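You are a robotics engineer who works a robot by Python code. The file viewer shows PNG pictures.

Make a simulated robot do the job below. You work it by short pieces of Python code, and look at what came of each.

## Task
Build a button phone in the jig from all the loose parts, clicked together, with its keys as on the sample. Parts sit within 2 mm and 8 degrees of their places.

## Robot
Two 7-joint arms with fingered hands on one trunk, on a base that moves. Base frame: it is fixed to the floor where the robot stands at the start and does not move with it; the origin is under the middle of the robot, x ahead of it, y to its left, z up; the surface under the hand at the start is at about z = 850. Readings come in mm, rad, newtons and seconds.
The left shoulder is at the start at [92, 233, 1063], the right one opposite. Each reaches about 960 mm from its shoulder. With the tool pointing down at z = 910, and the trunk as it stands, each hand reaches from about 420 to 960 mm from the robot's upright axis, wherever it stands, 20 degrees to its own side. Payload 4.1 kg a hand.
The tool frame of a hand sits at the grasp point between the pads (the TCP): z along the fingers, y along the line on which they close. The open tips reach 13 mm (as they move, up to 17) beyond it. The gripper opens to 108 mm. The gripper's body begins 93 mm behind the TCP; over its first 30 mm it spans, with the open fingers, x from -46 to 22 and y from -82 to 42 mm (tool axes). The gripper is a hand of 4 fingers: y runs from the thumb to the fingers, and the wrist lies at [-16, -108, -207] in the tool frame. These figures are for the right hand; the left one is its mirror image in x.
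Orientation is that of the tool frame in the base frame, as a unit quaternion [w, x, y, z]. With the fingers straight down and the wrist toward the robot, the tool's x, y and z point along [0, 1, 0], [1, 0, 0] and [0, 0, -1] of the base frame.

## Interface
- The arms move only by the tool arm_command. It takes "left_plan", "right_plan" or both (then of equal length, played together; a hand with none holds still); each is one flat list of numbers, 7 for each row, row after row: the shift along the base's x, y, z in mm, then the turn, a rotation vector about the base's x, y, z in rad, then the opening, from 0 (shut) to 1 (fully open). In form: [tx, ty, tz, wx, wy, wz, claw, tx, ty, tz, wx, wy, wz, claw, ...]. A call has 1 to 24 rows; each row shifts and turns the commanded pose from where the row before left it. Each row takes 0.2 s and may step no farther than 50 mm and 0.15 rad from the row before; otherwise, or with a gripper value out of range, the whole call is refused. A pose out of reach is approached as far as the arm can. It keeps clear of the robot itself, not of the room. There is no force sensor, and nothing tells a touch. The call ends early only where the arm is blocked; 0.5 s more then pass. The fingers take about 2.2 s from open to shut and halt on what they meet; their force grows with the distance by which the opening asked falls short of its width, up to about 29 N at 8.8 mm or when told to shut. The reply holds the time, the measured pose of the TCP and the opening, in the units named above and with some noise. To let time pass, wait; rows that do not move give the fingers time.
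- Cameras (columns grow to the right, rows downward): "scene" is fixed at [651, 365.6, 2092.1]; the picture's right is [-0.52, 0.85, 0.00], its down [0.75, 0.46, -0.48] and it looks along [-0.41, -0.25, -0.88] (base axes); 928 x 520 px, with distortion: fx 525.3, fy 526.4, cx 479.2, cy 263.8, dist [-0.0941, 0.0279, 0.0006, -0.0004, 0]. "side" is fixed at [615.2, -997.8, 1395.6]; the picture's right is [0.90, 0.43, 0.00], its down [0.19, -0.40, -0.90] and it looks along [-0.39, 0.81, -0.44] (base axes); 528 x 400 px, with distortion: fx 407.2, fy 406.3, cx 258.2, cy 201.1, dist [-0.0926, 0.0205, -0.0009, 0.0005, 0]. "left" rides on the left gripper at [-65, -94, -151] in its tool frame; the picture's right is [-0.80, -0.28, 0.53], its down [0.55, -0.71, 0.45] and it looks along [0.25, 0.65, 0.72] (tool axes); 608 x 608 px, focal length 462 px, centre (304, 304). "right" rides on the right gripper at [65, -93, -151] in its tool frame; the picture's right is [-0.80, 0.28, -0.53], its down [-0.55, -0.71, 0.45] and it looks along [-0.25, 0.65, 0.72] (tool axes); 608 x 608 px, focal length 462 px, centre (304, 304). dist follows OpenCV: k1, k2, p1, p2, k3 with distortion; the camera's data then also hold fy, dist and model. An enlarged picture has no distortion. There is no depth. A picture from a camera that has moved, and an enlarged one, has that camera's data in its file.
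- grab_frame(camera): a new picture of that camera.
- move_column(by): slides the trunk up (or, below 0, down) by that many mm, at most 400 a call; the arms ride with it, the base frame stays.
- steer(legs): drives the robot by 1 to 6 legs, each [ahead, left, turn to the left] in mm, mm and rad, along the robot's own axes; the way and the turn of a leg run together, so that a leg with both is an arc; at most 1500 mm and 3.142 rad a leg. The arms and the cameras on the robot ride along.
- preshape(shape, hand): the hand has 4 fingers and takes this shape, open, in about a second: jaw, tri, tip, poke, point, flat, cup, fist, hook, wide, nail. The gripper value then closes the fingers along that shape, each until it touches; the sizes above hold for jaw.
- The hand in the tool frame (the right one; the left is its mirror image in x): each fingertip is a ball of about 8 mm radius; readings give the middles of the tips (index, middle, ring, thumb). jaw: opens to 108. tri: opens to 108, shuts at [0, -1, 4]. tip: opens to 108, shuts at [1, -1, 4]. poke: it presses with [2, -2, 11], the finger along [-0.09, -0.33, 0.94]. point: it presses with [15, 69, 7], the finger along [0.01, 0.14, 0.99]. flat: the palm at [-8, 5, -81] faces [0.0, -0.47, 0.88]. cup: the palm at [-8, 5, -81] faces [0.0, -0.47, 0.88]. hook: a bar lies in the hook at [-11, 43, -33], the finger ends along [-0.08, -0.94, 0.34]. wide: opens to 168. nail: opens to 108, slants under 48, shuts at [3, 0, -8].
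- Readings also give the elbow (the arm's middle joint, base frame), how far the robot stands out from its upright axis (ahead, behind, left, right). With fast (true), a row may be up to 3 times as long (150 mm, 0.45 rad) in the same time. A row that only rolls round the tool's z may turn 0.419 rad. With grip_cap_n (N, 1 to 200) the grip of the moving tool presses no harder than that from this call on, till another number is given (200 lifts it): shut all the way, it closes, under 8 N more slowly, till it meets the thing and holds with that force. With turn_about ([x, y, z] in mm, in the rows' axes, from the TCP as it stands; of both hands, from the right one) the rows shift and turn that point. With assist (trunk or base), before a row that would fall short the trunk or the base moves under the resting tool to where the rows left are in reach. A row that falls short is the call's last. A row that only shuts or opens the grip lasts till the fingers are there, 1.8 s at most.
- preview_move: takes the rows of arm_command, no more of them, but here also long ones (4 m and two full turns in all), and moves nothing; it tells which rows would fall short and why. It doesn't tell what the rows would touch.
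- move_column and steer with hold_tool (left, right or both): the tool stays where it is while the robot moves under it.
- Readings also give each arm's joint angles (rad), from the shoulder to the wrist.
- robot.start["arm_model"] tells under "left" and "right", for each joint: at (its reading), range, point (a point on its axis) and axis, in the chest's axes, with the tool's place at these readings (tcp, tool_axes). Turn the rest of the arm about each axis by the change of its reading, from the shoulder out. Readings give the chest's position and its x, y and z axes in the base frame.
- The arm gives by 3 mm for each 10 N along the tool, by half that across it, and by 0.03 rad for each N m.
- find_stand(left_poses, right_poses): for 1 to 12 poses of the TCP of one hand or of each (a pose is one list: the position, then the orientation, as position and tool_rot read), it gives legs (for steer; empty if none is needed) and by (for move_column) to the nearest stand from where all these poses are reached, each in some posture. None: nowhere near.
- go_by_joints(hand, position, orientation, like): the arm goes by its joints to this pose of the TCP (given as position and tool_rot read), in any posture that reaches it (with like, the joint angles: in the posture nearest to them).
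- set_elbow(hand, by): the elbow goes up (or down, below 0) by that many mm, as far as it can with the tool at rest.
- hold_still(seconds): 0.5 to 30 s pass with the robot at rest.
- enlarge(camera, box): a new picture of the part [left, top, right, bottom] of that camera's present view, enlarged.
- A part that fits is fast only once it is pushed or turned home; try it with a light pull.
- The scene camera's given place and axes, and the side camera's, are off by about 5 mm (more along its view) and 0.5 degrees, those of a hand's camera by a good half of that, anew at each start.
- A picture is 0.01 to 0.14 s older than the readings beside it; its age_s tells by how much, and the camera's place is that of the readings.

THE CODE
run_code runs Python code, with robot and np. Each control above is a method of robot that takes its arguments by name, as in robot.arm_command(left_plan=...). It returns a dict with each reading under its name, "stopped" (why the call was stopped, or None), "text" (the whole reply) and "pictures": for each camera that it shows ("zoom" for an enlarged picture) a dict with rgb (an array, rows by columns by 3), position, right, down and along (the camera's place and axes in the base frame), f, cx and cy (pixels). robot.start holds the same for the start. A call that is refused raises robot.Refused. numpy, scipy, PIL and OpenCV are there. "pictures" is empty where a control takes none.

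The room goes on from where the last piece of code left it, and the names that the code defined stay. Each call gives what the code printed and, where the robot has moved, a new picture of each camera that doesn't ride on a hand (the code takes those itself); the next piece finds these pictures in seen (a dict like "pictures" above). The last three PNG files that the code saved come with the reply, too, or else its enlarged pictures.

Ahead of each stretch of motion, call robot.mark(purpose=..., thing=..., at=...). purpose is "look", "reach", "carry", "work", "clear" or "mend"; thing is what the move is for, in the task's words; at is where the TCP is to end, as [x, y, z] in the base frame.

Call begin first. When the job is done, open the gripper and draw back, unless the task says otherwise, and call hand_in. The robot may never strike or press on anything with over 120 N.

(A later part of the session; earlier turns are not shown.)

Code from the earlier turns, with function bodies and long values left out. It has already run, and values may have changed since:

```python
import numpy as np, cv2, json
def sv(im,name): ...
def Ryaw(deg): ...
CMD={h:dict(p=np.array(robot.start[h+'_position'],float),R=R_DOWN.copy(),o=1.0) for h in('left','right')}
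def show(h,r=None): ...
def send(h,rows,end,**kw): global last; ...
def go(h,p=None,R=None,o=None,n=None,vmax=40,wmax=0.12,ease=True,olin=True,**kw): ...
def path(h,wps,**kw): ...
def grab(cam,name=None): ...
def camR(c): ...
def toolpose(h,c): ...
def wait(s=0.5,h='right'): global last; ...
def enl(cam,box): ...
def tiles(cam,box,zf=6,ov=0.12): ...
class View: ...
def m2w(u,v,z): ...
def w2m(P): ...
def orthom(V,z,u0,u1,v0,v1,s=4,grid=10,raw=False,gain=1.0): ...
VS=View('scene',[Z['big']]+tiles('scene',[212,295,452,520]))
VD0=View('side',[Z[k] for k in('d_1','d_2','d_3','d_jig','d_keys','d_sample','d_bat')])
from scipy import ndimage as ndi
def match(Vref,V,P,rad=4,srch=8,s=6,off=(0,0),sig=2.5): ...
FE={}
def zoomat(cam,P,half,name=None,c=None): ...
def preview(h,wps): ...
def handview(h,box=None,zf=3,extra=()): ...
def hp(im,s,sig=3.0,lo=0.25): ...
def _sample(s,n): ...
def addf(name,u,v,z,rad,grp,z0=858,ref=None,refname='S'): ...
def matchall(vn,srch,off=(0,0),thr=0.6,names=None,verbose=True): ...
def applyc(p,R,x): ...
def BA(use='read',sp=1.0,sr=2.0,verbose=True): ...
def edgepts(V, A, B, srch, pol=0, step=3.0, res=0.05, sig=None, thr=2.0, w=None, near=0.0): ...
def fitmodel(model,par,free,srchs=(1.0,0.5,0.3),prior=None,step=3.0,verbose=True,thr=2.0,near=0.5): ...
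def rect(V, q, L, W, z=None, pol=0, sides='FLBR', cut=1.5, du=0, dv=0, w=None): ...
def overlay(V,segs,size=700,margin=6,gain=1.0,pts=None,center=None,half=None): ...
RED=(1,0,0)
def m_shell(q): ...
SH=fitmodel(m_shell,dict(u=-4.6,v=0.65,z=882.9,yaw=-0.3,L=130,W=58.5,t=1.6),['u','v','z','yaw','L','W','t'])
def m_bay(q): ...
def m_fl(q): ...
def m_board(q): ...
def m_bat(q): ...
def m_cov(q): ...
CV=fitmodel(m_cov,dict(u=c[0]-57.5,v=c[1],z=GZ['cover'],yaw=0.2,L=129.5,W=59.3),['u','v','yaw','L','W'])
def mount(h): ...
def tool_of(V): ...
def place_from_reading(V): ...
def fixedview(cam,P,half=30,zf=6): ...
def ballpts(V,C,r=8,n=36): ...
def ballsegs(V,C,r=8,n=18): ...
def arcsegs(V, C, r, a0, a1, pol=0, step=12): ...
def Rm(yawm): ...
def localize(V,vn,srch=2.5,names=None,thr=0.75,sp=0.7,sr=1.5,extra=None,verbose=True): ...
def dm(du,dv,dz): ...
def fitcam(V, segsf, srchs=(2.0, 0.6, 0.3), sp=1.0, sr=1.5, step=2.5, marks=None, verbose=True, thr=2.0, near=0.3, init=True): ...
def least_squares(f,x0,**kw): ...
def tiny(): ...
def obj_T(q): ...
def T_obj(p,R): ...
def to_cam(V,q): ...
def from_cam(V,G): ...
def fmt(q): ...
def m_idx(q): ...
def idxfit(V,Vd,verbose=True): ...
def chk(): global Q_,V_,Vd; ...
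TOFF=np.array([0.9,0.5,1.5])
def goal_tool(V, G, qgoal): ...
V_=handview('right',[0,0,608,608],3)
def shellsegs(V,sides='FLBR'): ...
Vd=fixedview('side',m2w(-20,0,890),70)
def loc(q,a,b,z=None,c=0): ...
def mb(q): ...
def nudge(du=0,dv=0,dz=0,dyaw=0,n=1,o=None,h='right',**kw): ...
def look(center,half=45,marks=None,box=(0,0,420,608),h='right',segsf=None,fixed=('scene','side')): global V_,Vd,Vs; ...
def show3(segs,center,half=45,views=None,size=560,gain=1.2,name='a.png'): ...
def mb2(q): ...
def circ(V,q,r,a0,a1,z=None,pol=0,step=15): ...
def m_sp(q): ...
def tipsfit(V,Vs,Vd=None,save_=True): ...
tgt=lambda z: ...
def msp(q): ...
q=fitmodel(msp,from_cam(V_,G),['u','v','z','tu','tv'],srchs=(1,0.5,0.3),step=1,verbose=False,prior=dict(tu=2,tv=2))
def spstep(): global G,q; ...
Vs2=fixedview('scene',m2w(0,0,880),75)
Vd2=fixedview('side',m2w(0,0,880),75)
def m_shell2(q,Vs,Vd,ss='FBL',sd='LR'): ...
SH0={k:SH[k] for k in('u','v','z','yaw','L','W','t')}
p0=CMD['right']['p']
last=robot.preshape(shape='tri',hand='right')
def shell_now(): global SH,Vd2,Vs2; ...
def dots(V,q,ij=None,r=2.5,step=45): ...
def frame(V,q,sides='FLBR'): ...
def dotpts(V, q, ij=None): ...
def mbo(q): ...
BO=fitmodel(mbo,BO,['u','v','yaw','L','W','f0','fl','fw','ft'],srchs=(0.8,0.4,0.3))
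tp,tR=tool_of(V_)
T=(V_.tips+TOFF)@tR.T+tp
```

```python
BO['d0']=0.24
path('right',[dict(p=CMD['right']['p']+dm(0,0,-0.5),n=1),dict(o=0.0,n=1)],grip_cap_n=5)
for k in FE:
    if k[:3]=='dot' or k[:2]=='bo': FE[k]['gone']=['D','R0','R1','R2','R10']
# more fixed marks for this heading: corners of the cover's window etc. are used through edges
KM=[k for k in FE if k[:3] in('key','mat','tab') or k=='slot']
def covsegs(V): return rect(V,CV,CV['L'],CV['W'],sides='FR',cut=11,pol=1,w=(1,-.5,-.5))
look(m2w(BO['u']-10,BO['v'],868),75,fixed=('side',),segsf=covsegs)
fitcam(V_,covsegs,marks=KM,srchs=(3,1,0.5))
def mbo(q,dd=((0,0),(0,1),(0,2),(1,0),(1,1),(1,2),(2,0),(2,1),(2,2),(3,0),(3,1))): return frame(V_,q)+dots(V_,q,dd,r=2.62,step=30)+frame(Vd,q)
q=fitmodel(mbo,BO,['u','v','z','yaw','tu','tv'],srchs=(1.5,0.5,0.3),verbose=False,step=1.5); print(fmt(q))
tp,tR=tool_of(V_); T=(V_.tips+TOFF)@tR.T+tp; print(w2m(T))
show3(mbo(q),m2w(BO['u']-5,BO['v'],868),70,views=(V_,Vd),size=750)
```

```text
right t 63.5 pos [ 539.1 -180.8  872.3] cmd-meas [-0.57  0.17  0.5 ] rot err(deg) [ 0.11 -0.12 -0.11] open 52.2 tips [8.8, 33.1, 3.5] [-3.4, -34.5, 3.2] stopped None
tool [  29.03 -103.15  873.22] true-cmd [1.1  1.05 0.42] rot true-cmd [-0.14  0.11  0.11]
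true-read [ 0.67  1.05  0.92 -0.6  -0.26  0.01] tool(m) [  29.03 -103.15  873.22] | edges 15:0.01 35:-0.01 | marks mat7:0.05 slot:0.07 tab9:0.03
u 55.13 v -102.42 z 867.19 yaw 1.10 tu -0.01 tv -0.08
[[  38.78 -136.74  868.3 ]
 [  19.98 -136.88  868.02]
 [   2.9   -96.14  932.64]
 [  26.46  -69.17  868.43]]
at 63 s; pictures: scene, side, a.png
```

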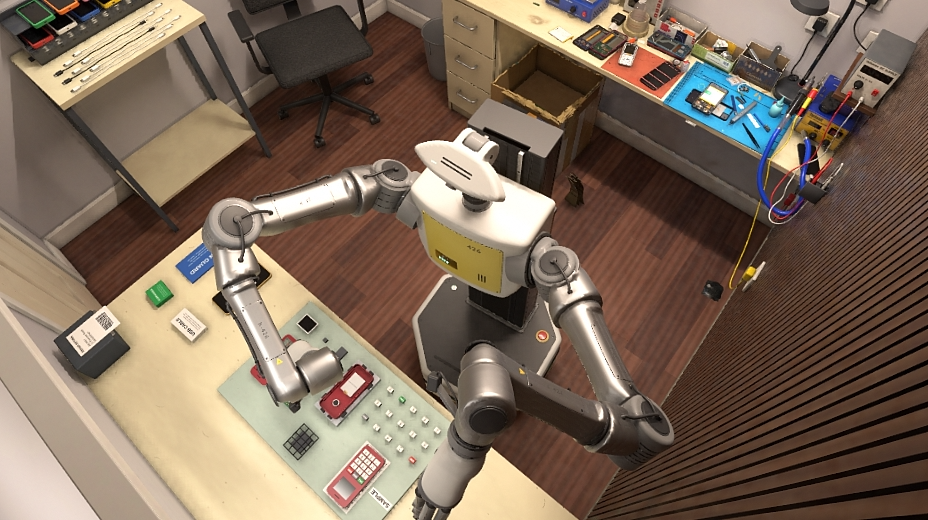

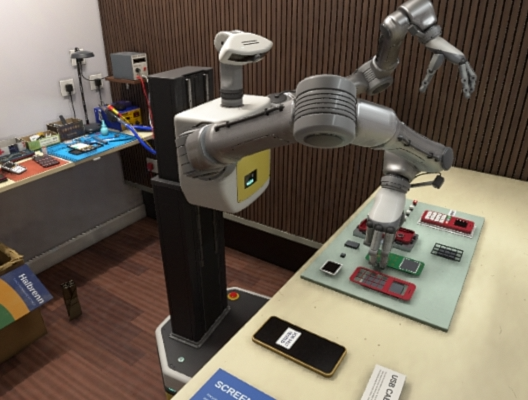

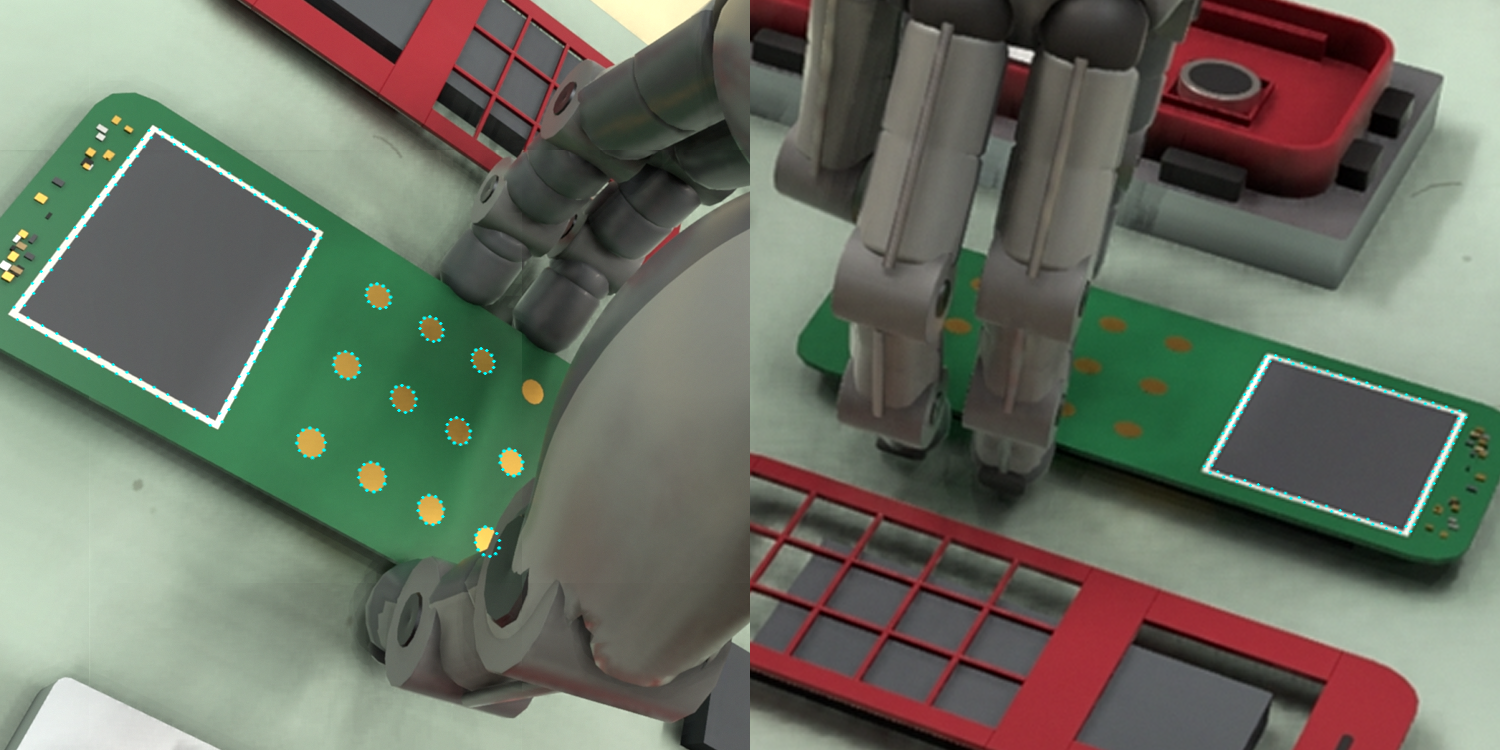

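```python
G=to_cam(V_,q)
robot.mark(purpose='carry',thing='board',at=list(m2w(-27,0,894)))
nudge(0,0,20,n=3)
look(m2w(BO['u']-10,BO['v'],885),75,fixed=('side',),segsf=covsegs)
q0=from_cam(V_,G); print('by grip',fmt(q0))
q=fitmodel(mbo,dict(BO,**q0),['u','v','z','yaw','tu','tv'],srchs=(3,1.5,0.5,0.3),verbose=False,step=1.5); print(fmt(q))
show3(mbo(q),m2w(BO['u']-5,BO['v'],885),70,views=(V_,Vd),size=750)
```

```text
right t 64.6 pos [ 538.6 -180.1  892.8] cmd-meas [-0.07 -0.53  0.  ] rot err(deg) [ 0.11 -0.12 -0.11] open 41.4 tips [8.7, 28.2, 4.4] [-2.6, -29.3, 3.8] stopped None
tool [  27.48 -102.86  893.18] true-cmd [-0.44  1.34  0.38] rot true-cmd [-0.08  0.1   0.09]
by grip u 53.58 v -102.13 z 887.16 yaw 1.08 tu -0.01 tv -0.02
u 54.79 v -101.93 z 884.95 yaw 1.72 tu -3.54 tv 1.56
at 65 s; pictures: scene, side, a.png
```

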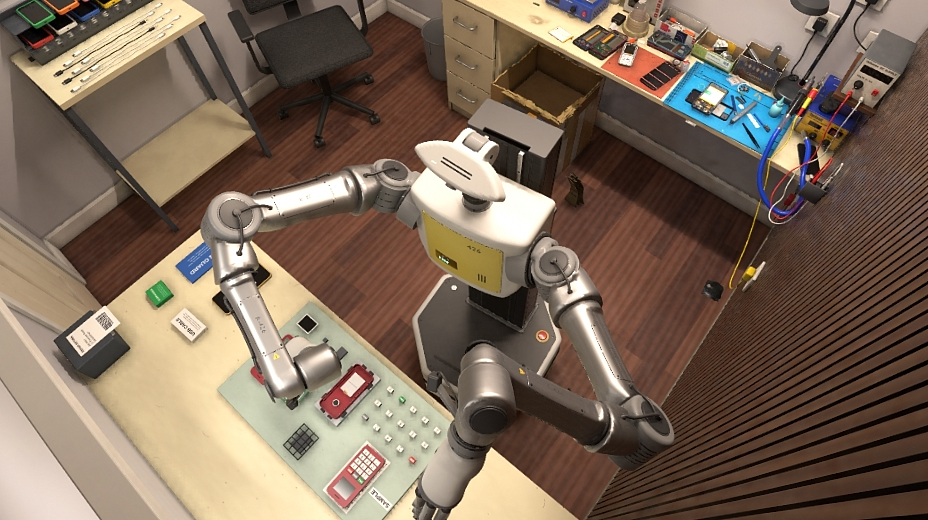

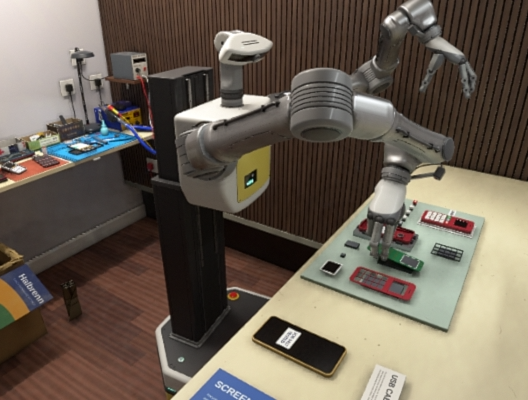

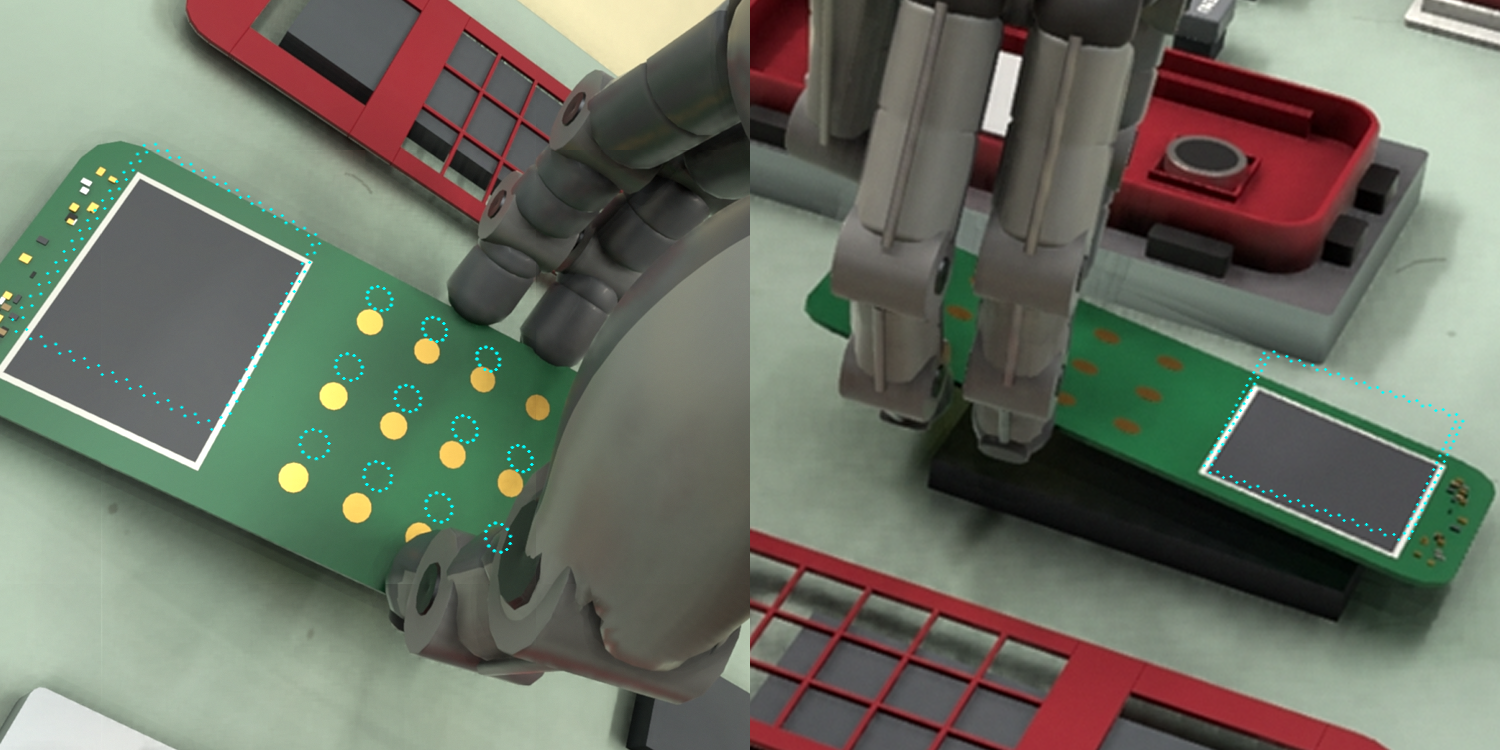

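```python
def ov2n(V,center,half,size,uv):
    dep=((center-V.p)@V.R)[2]; return V.norm(center)+(np.array(uv,float)/size*2-1)*half/dep
def fitpts(q,obs,free=('u','v','z','yaw','tu','tv')):
    def res(x):
        qq=dict(q); qq.update(zip(free,x)); return np.concatenate([(V.norm(loc(qq,*ab))-n)*((loc(qq,*ab)-V.p)@V.R)[2] for V,ab,n in obs])
    s=least_squares(res,[q[k] for k in free]); qq=dict(q); qq.update(zip(free,map(float,s.x))); print('pts rms',np.sqrt((s.fun**2).mean())); return qq
cen=m2w(BO['u']-5,BO['v'],885); F,B_,Wd=34.01+18.53,34.01-18.53,22.53
obs=[(V_,ab,ov2n(V_,cen,70,750,uv)) for ab,uv in(((F,-Wd),(138,173)),((B_,-Wd),(312,262)),((B_,Wd),(199,470)))]+[(Vd,ab,ov2n(Vd,cen,70,750,uv)) for ab,uv in(((B_,Wd),(505,385)),((F,Wd),(696,465)),((F,-Wd),(648,557)),((B_,-Wd),(449,472)))]
q=fitpts(dict(BO,**q0),obs); print(fmt(q))
q=fitmodel(mbo,q,['u','v','z','yaw','tu','tv'],srchs=(0.8,0.5,0.3),verbose=False,step=1.5); print(fmt(q))
for ab in((62.5,27.6),(62.5,-27.6),(-62.5,27.6),(-62.5,-27.6),(-28,27.6),(-17,-27.6),(-36,-27.6),(40,17)): print(ab,w2m(loc(q,*ab)))
tp,tR=tool_of(V_); T=(V_.tips+TOFF)@tR.T+tp; print(w2m(T))
VsX=fixedview('scene',cen,75)
show3(mbo(q)+rect(V_,q,125,55.2)+rect(Vd,q,125,55.2),m2w(BO['u']-5,BO['v'],880),70,views=(V_,Vd),size=750)
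```

```text
pts rms 0.4039995151229977
u 53.12 v -98.24 z 879.32 yaw 1.19 tu -7.85 tv -8.40
u 53.63 v -98.28 z 879.31 yaw 0.91 tu -8.08 tv -7.46
(62.5, 27.6) [114.57 -69.93 866.98]
(62.5, -27.6) [ 116.45 -124.64  874.07]
(-62.5, 27.6) [ -9.18 -71.91 884.55]
(-62.5, -27.6) [  -7.3  -126.62  891.65]
(-28, 27.6) [ 24.98 -71.36 879.7 ]
(-17, -27.6) [  37.75 -125.9   885.25]
(-36, -27.6) [  18.94 -126.2   887.92]
(40, 17) [ 92.65 -80.79 871.51]
[[  37.12 -131.56  887.32]
 [  18.32 -132.69  885.95]
 [   1.67  -97.09  961.21]
 [  25.73  -74.07  887.84]]
at 65 s; pictures: a.png
```

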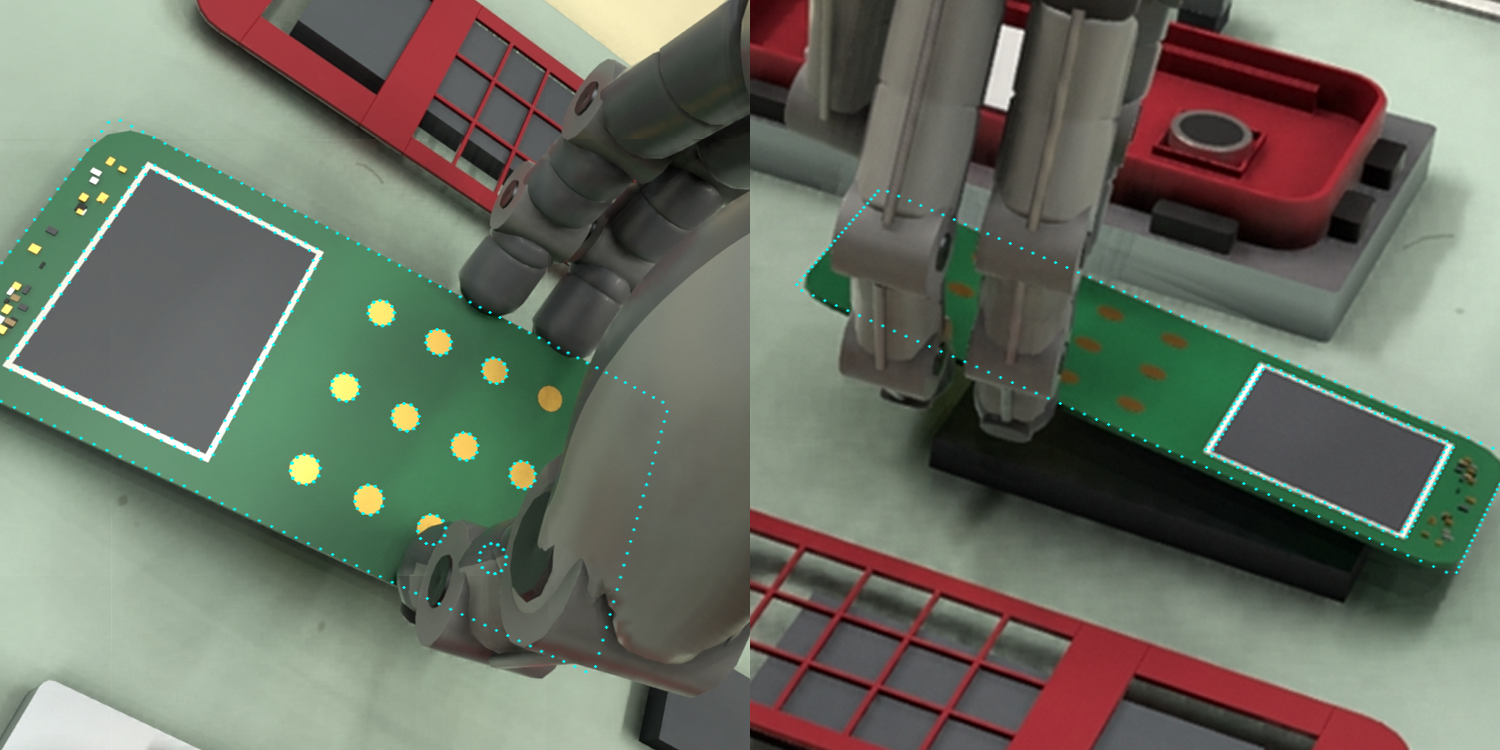

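```python
G=to_cam(V_,q)
wait(2.0)
def bolook(cen,segsf=None,fixed=('side',),srchs=(1.5,0.5,0.3)):
    global q,q0
    look(cen,75,fixed=fixed,segsf=segsf)
    q0=from_cam(V_,G); print('by grip',fmt(q0))
    q=fitmodel(mbo,dict(BO,**q0),['u','v','z','yaw','tu','tv'],srchs=srchs,verbose=False,step=1.5); print('fit    ',fmt(q))
    show3(mbo(q)+rect(V_,q,125,55.2)+rect(Vd,q,125,55.2),cen,75,views=(V_,Vd),size=750)
bolook(m2w(BO['u']-5,BO['v'],880),covsegs)
```

```text
right t 66.6 pos [ 538.5 -180.   892.8] cmd-meas [ 0.03 -0.63  0.  ] rot err(deg) [ 0.11 -0.12 -0.11] open 0.0 tips [9.3, 4.4, 5.2] [0.5, -10.1, 3.2] stopped None
tool [  27.43 -102.77  893.21] true-cmd [-0.5   1.43  0.41] rot true-cmd [-0.1   0.1   0.09]
by grip u 53.58 v -98.19 z 879.34 yaw 0.91 tu -8.08 tv -7.40
fit     u 54.06 v -98.12 z 880.25 yaw 0.93 tu -14.37 tv -1.22
at 67 s; pictures: scene, side, a.png
```

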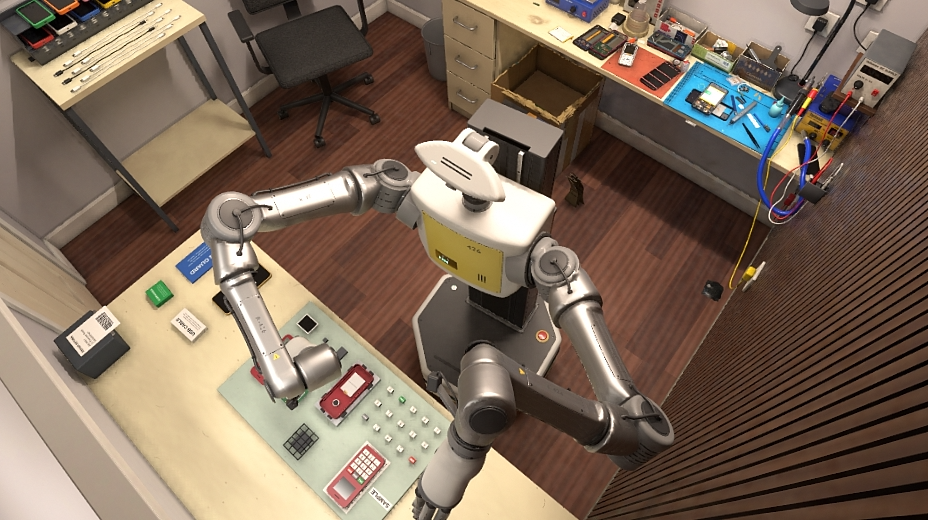

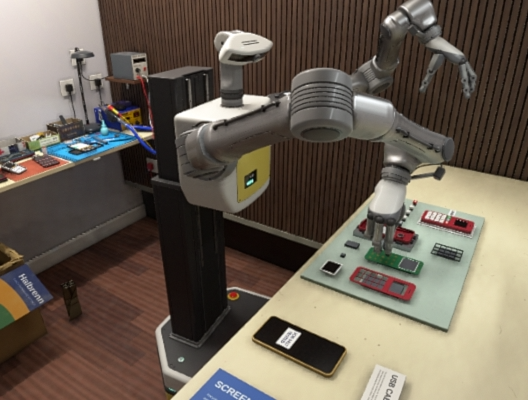

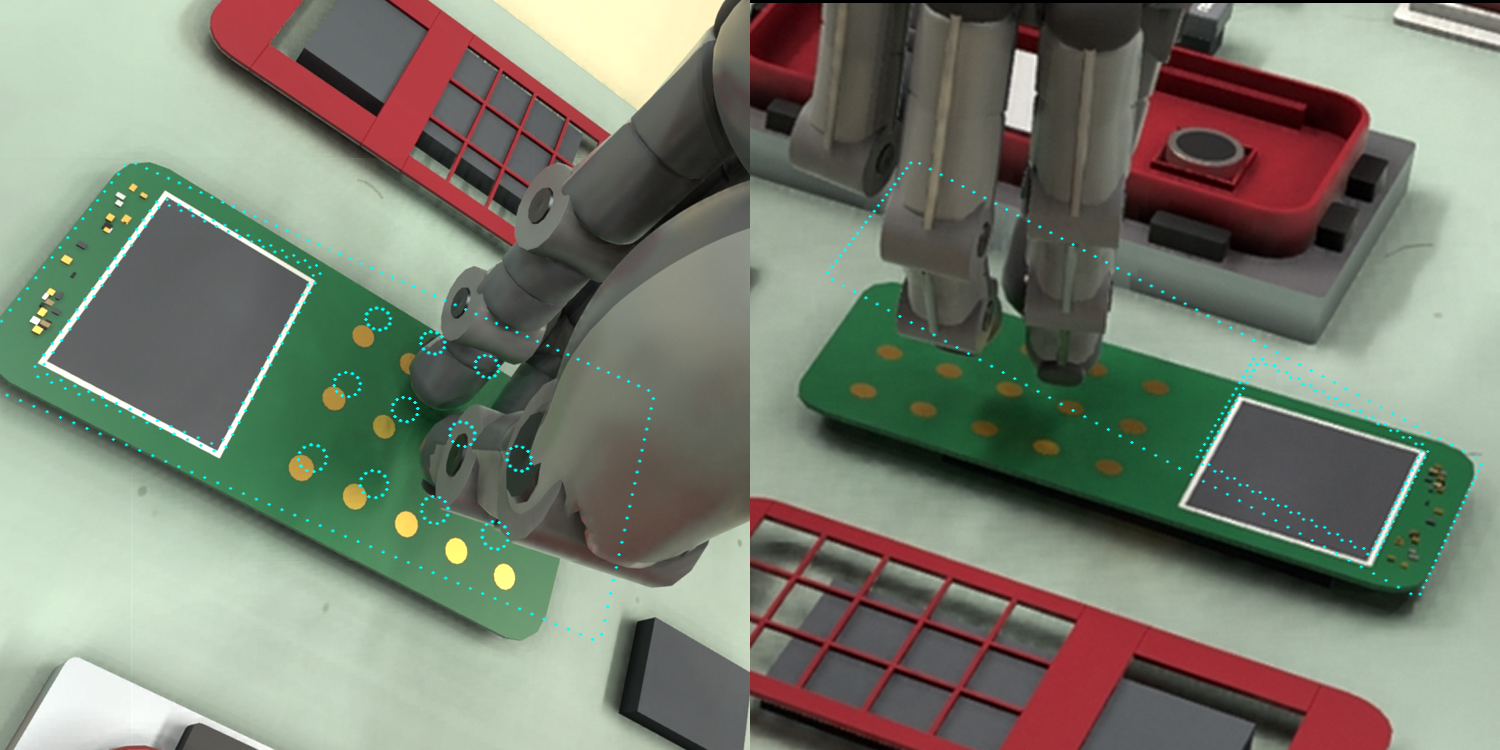

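```python
cen=m2w(BO['u']-5,BO['v'],880)
obs=[(V_,ab,ov2n(V_,cen,75,750,uv)) for ab,uv in(((F,-Wd),(165,191)),((B_,-Wd),(316,282)),((B_,Wd),(221,458)),((F,Wd),(38,362)))]+[(Vd,ab,ov2n(Vd,cen,75,750,uv)) for ab,uv in(((B_,Wd),(489,395)),((F,Wd),(676,452)),((F,-Wd),(621,567)),((B_,-Wd),(429,505)))]
q=fitpts(dict(BO),obs)
q=fitmodel(lambda q:mbo(q,((0,0),(0,1),(0,2),(1,0),(2,0),(3,0),(4,0))),q,['u','v','z','yaw','tu','tv'],srchs=(0.8,0.5,0.3),verbose=False,step=1.5); print(fmt(q)); BO2=q
robot.mark(purpose='mend',thing='board',at=list(m2w(q['u'],q['v'],866)))
# pinch line of the nails at this width: x about +0.2, turned about 1.5 degrees
Rb=Rm(-90+q['yaw']-1.8); PCb=np.array([0.3,0.0,0])
tgt=lambda z:m2w(BO2['u'],BO2['v']-1.0,z)-Rb@PCb
go('right',p=tgt(902),R=Rb,n=2)
last=robot.preshape(shape='nail',hand='right'); CMD['right']['o']=1.0
path('right',[dict(p=tgt(885),o=0.485,n=6,olin=False),dict(p=tgt(874),n=2)])
look(m2w(q['u'],q['v'],870),60,fixed=('side',),segsf=lambda V:frame(V,BO2)+covsegs(V))
tp,tR=tool_of(V_); T=(V_.tips+TOFF)@tR.T+tp; print(w2m(T[[0,3]]))
show3([s for V in(V_,Vd) for i,r in((0,7.3),(3,8.4)) for s in ballsegs(V,T[i],r)]+rect(V_,BO2,125,55.2)+rect(Vd,BO2,125,55.2),m2w(q['u'],q['v'],870),50,views=(V_,Vd),size=750)
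```

```text
pts rms 0.40410016429830664
u 52.43 v -100.67 z 867.21 yaw 1.29 tu -0.06 tv -0.05
right t 67.5 pos [ 562.1 -180.8  900.6] cmd-meas [ 0.74 -0.85  1.4 ] rot err(deg) [ 0.11 -0.12 -0.16] open 0.0 tips [10.0, 1.9, 4.5] [0.8, -5.5, 3.0] stopped None
right t 70.4 pos [ 562.6 -181.1  872.3] cmd-meas [ 0.24 -0.55  1.7 ] rot err(deg) [ 0.11 -0.12 -0.16] open 52.6 tips [0.0, 34.2, -5.1] [-2.5, -33.7, -6.9] stopped None
tool [  51.79 -100.05  872.21] true-cmd [-0.34  1.62 -1.79] rot true-cmd [-0.17  0.14  0.15]
[[  52.48 -134.75  875.92]
 [  50.41  -66.83  877.5 ]]
at 70 s; pictures: scene, side, a.png
```

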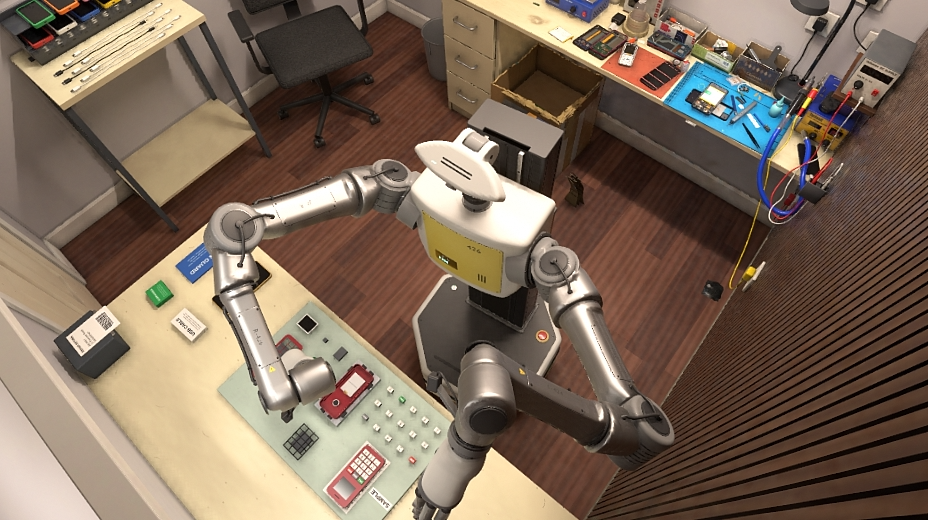

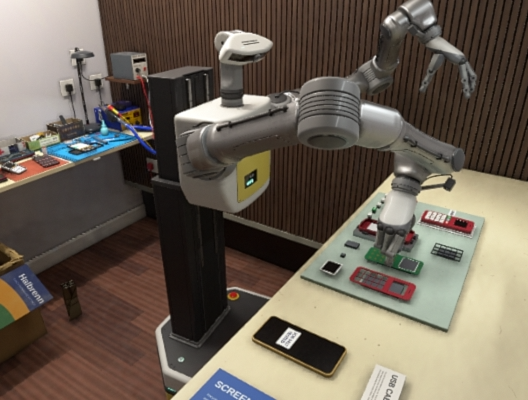

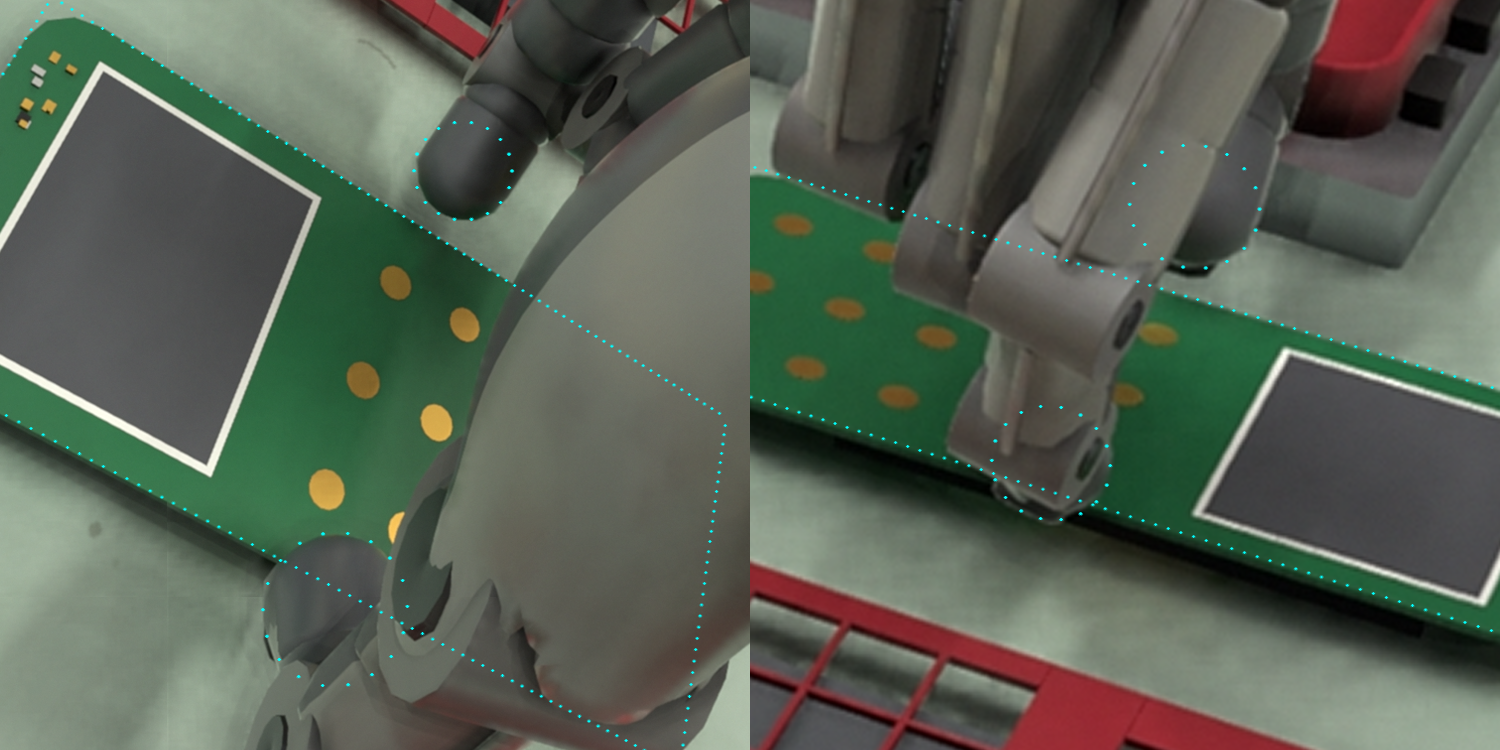

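```python
nudge(0.7,0,-6.2,n=2)
look(m2w(q['u'],q['v'],870),60,fixed=('side',),segsf=lambda V:covsegs(V))
tp,tR=tool_of(V_); T=(V_.tips+TOFF)@tR.T+tp; print(w2m(T[[0,3]]))
DD=((0,0),(0,1),(0,2),(1,1),(1,2))
q=fitmodel(lambda q:mbo(q,DD),BO2,['u','v','z','yaw','tu','tv'],srchs=(0.8,0.5,0.3),verbose=False,step=1.5); print(fmt(q))
show3([s for V in(V_,Vd) for i,r in((0,7.3),(3,8.4)) for s in ballsegs(V,T[i],r)]+rect(V_,q,125,55.2)+rect(Vd,q,125,55.2),m2w(q['u'],q['v'],870),45,views=(V_,Vd),size=750)
```

```text
right t 71.2 pos [ 563.6 -181.2  867.7] cmd-meas [-0.07 -0.55  0.1 ] rot err(deg) [ 0.11 -0.12 -0.16] open 52.6 tips [0.0, 34.2, -5.1] [-2.2, -34.8, -7.1] stopped None
tool [  53.2  -100.88  866.61] true-cmd [ 0.38  0.79 -1.19] rot true-cmd [-0.15  0.12  0.11]
[[  53.87 -135.57  870.31]
 [  52.15  -66.55  872.11]]
u 52.50 v -100.74 z 867.69 yaw 1.32 tu 0.05 tv -2.25
at 71 s; pictures: scene, side, a.png
```

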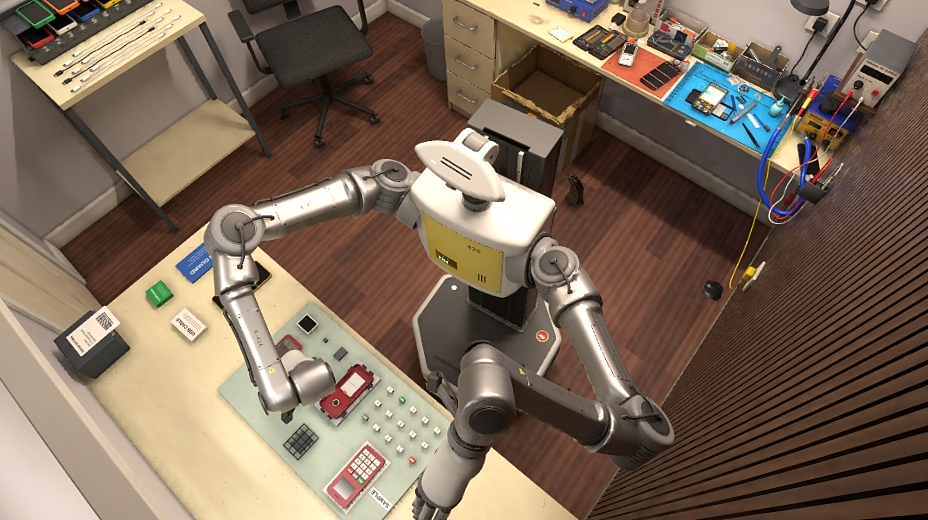

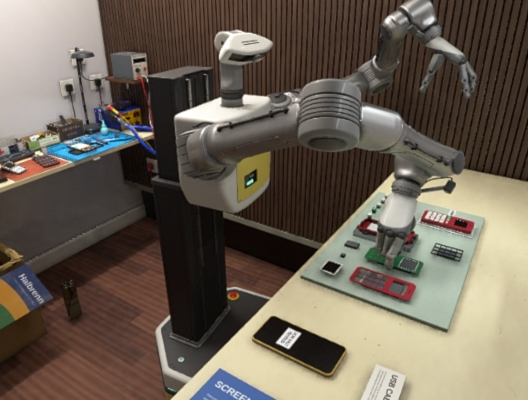

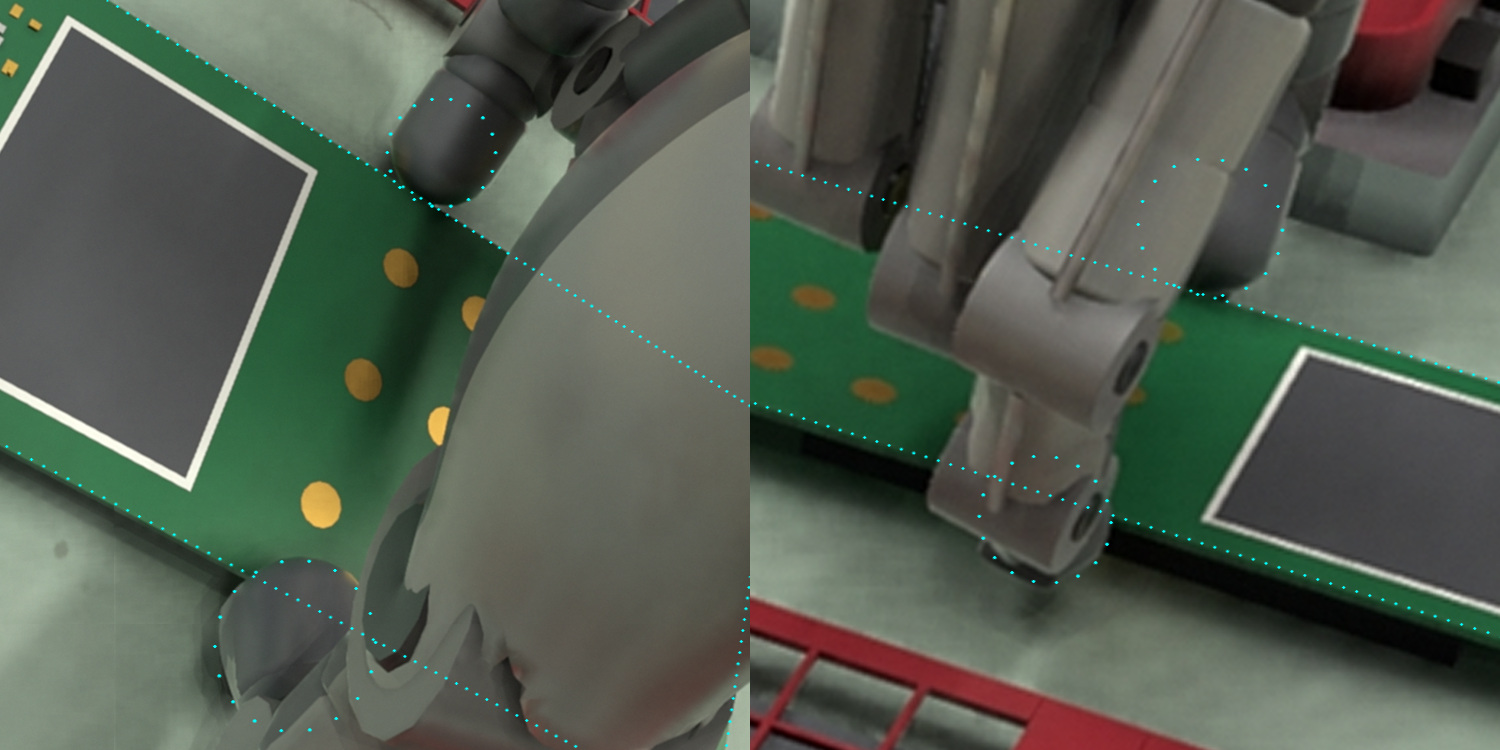

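```python
path('right',[dict(p=CMD['right']['p']+dm(-0.5,0.2,-0.3),n=1),dict(o=0.0,n=1)],grip_cap_n=5)
look(m2w(q['u'],q['v'],870),60,fixed=('side',),segsf=lambda V:covsegs(V))
tp,tR=tool_of(V_); T=(V_.tips+TOFF)@tR.T+tp; print(w2m(T[[0,3]]))
q=fitmodel(lambda q:mbo(q,DD),BO2,['u','v','z','yaw','tu','tv'],srchs=(1.5,0.5,0.3),verbose=False,step=1.5); print(fmt(q))
show3([s for V in(V_,Vd) for i,r in((0,7.3),(3,8.4)) for s in ballsegs(V,T[i],r)]+rect(V_,q,125,55.2)+rect(Vd,q,125,55.2),m2w(q['u'],q['v'],870),45,views=(V_,Vd),size=750)
```

```text
right t 72.0 pos [ 563.4 -181.2  868.2] cmd-meas [-0.33 -0.28 -0.7 ] rot err(deg) [ 0.11 -0.12 -0.16] open 48.3 tips [0.0, 30.7, -6.7] [-2.9, -32.9, -6.4] stopped None
tool [  53.01 -100.9   867.  ] true-cmd [ 0.68  0.57 -0.5 ] rot true-cmd [-0.15  0.13  0.11]
[[  53.7  -132.09  872.29]
 [  51.25  -68.48  871.82]]
u 52.49 v -101.20 z 867.14 yaw 1.23 tu 0.14 tv 0.04
at 72 s; pictures: scene, side, a.png
```

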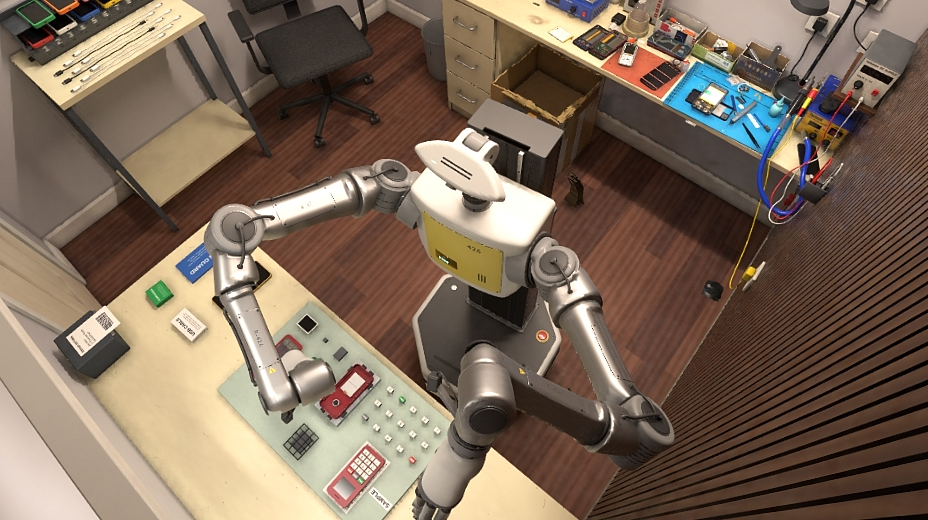

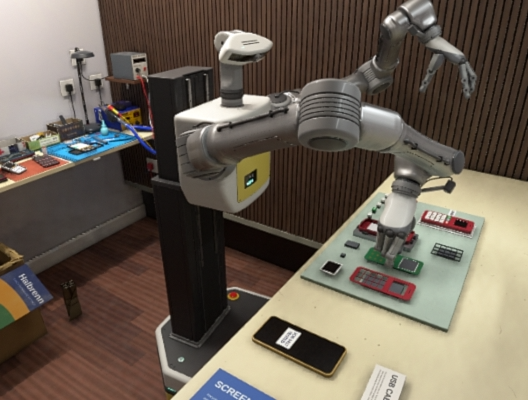

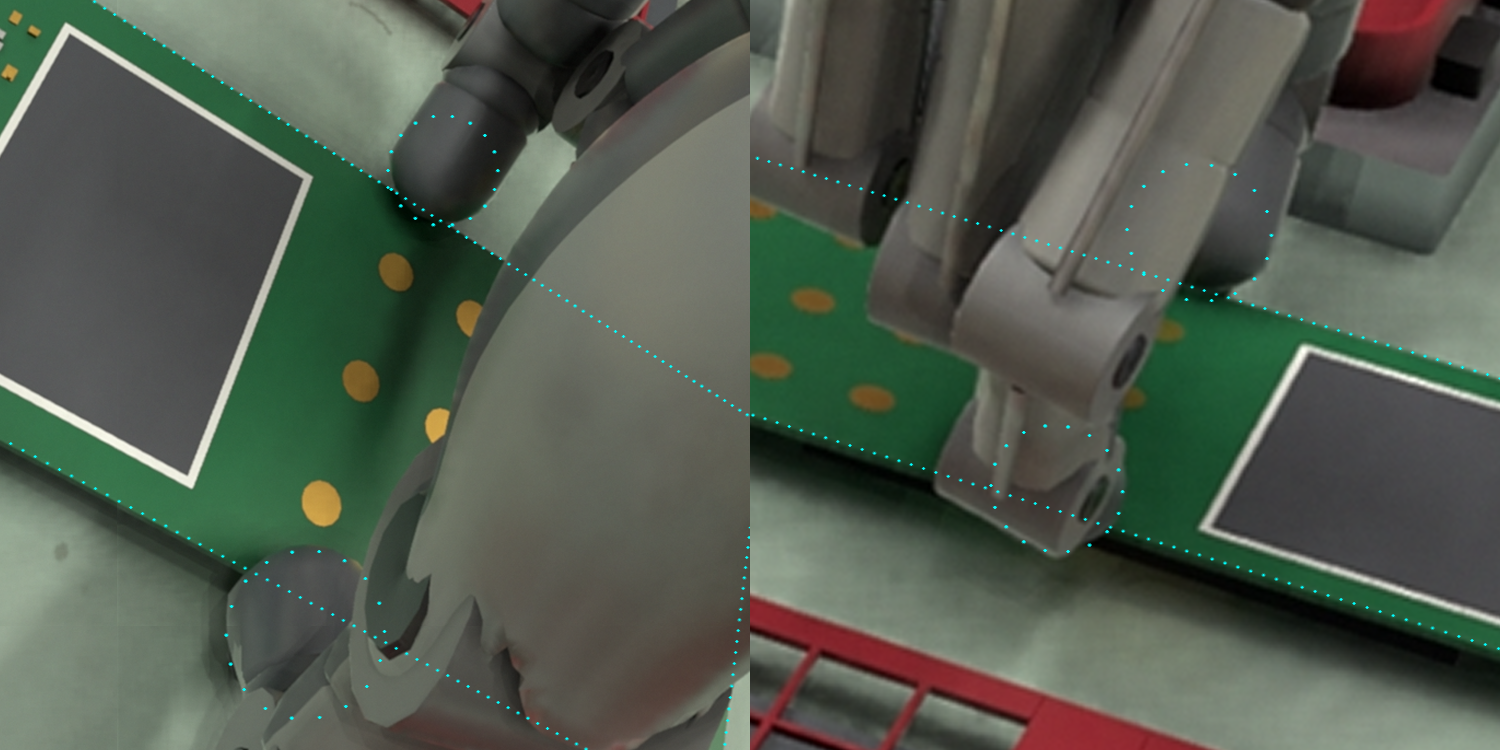

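```python
G=to_cam(V_,q)
robot.mark(purpose='carry',thing='board',at=list(m2w(0,0,885)))
nudge(0,0,6,n=4,ease=False)
def mbo(q,dd=DD): return frame(V_,q)+dots(V_,q,dd,r=2.62,step=30)+frame(Vd,q)
bolook(m2w(BO2['u']+10,BO2['v'],872),covsegs,srchs=(3,1.5,0.5,0.3))
```

```text
right t 73.3 pos [ 563.7 -180.6  873.3] cmd-meas [-0.63 -0.88  0.2 ] rot err(deg) [ 0.    0.   -0.16] open 46.2 tips [0.7, 29.6, -7.4] [-2.0, -31.2, -7.9] stopped None
tool [  53.03 -100.83  872.55] true-cmd [ 0.71  0.64 -0.95] rot true-cmd [-0.09  0.08  0.11]
by grip u 52.51 v -101.12 z 872.69 yaw 1.23 tu 0.17 tv 0.10
fit     u 53.08 v -99.97 z 872.09 yaw 0.97 tu -5.96 tv -0.17
at 73 s; pictures: scene, side, a.png
```

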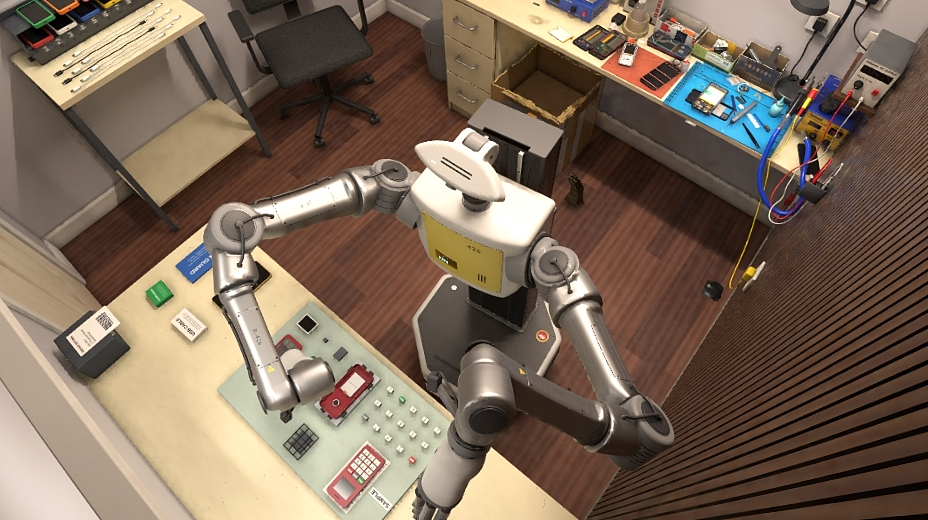

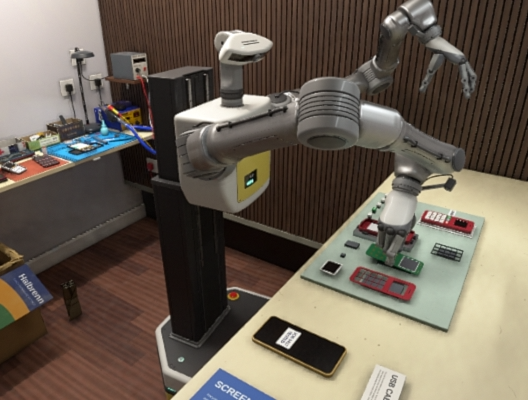

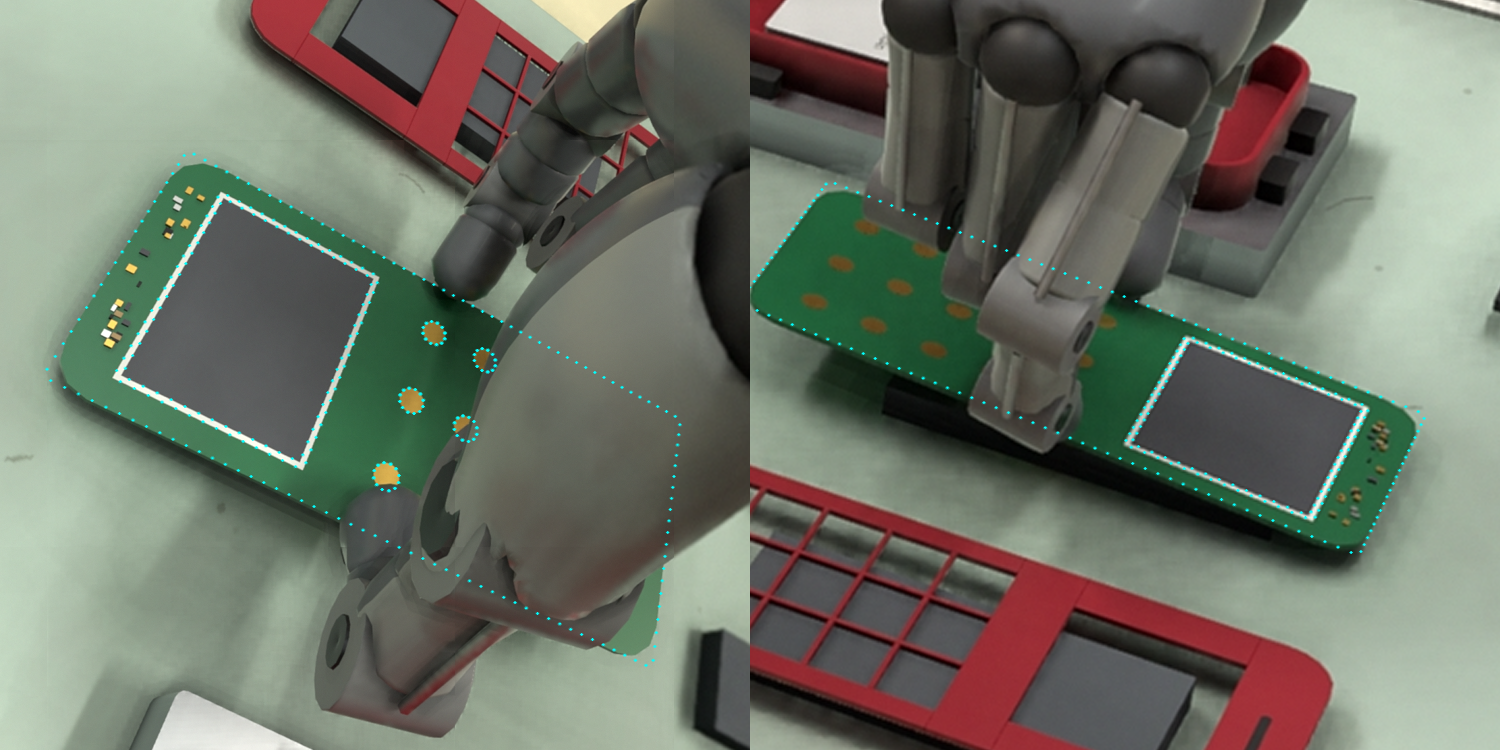

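```python
G=to_cam(V_,q)
nudge(0,0,20,n=2,ease=False)
cen=m2w(BO2['u']+10,BO2['v'],890)
look(cen,75,fixed=('side',),segsf=covsegs)
def bofit(q0,pitches=np.arange(-45,20,2.0),dd=DD):
    # try pitches about the pinch line, keep the best match of the white frame
    best=None
    for a in pitches:
        qq=dict(BO,**q0); qq['tu']=a; sc=0
        for V in(V_,):
            g=[loc(qq,34.01+x,y) for x in np.linspace(-18,18,9) for y in(-22,22)]+[loc(qq,34.01+x,y) for x in(-18,18) for y in np.linspace(-20,20,9)]
            off=np.array([[i,j] for i in(-1,0,1) for j in(-1,0,1)])*0.005
            im=V.sample(V.norm(np.array(g))[:,None,:]+off[None]); sc+=im.min(-1).max(1).mean()
        if best is None or sc>best[0]: best=(sc,qq)
    return fitmodel(lambda q:mbo(q,dd),best[1],['u','v','z','yaw','tu','tv'],srchs=(2.5,1.2,0.5,0.3),verbose=False,step=1.5)
q0=from_cam(V_,G); print(fmt(q0)); q=bofit(q0); print(fmt(q))
show3(mbo(q)+rect(V_,q,125,55.2)+rect(Vd,q,125,55.2),cen,75,views=(V_,Vd),size=750)
```

```text
right t 74.2 pos [ 562.6 -183.7  893.2] cmd-meas [0.47 2.22 0.3 ] rot err(deg) [ 0.    0.   -0.16] open 33.8 tips [2.2, 21.8, -8.3] [0.2, -23.0, -9.9] stopped None
tool [  52.53 -102.15  893.05] true-cmd [ 0.21 -0.69 -0.45] rot true-cmd [-0.08  0.17  0.11]
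u 52.58 v -101.30 z 892.58 yaw 0.98 tu -6.05 tv -0.17
u 53.92 v -100.92 z 894.03 yaw -0.87 tu -16.30 tv -0.36
at 75 s; pictures: scene, side, a.png
```

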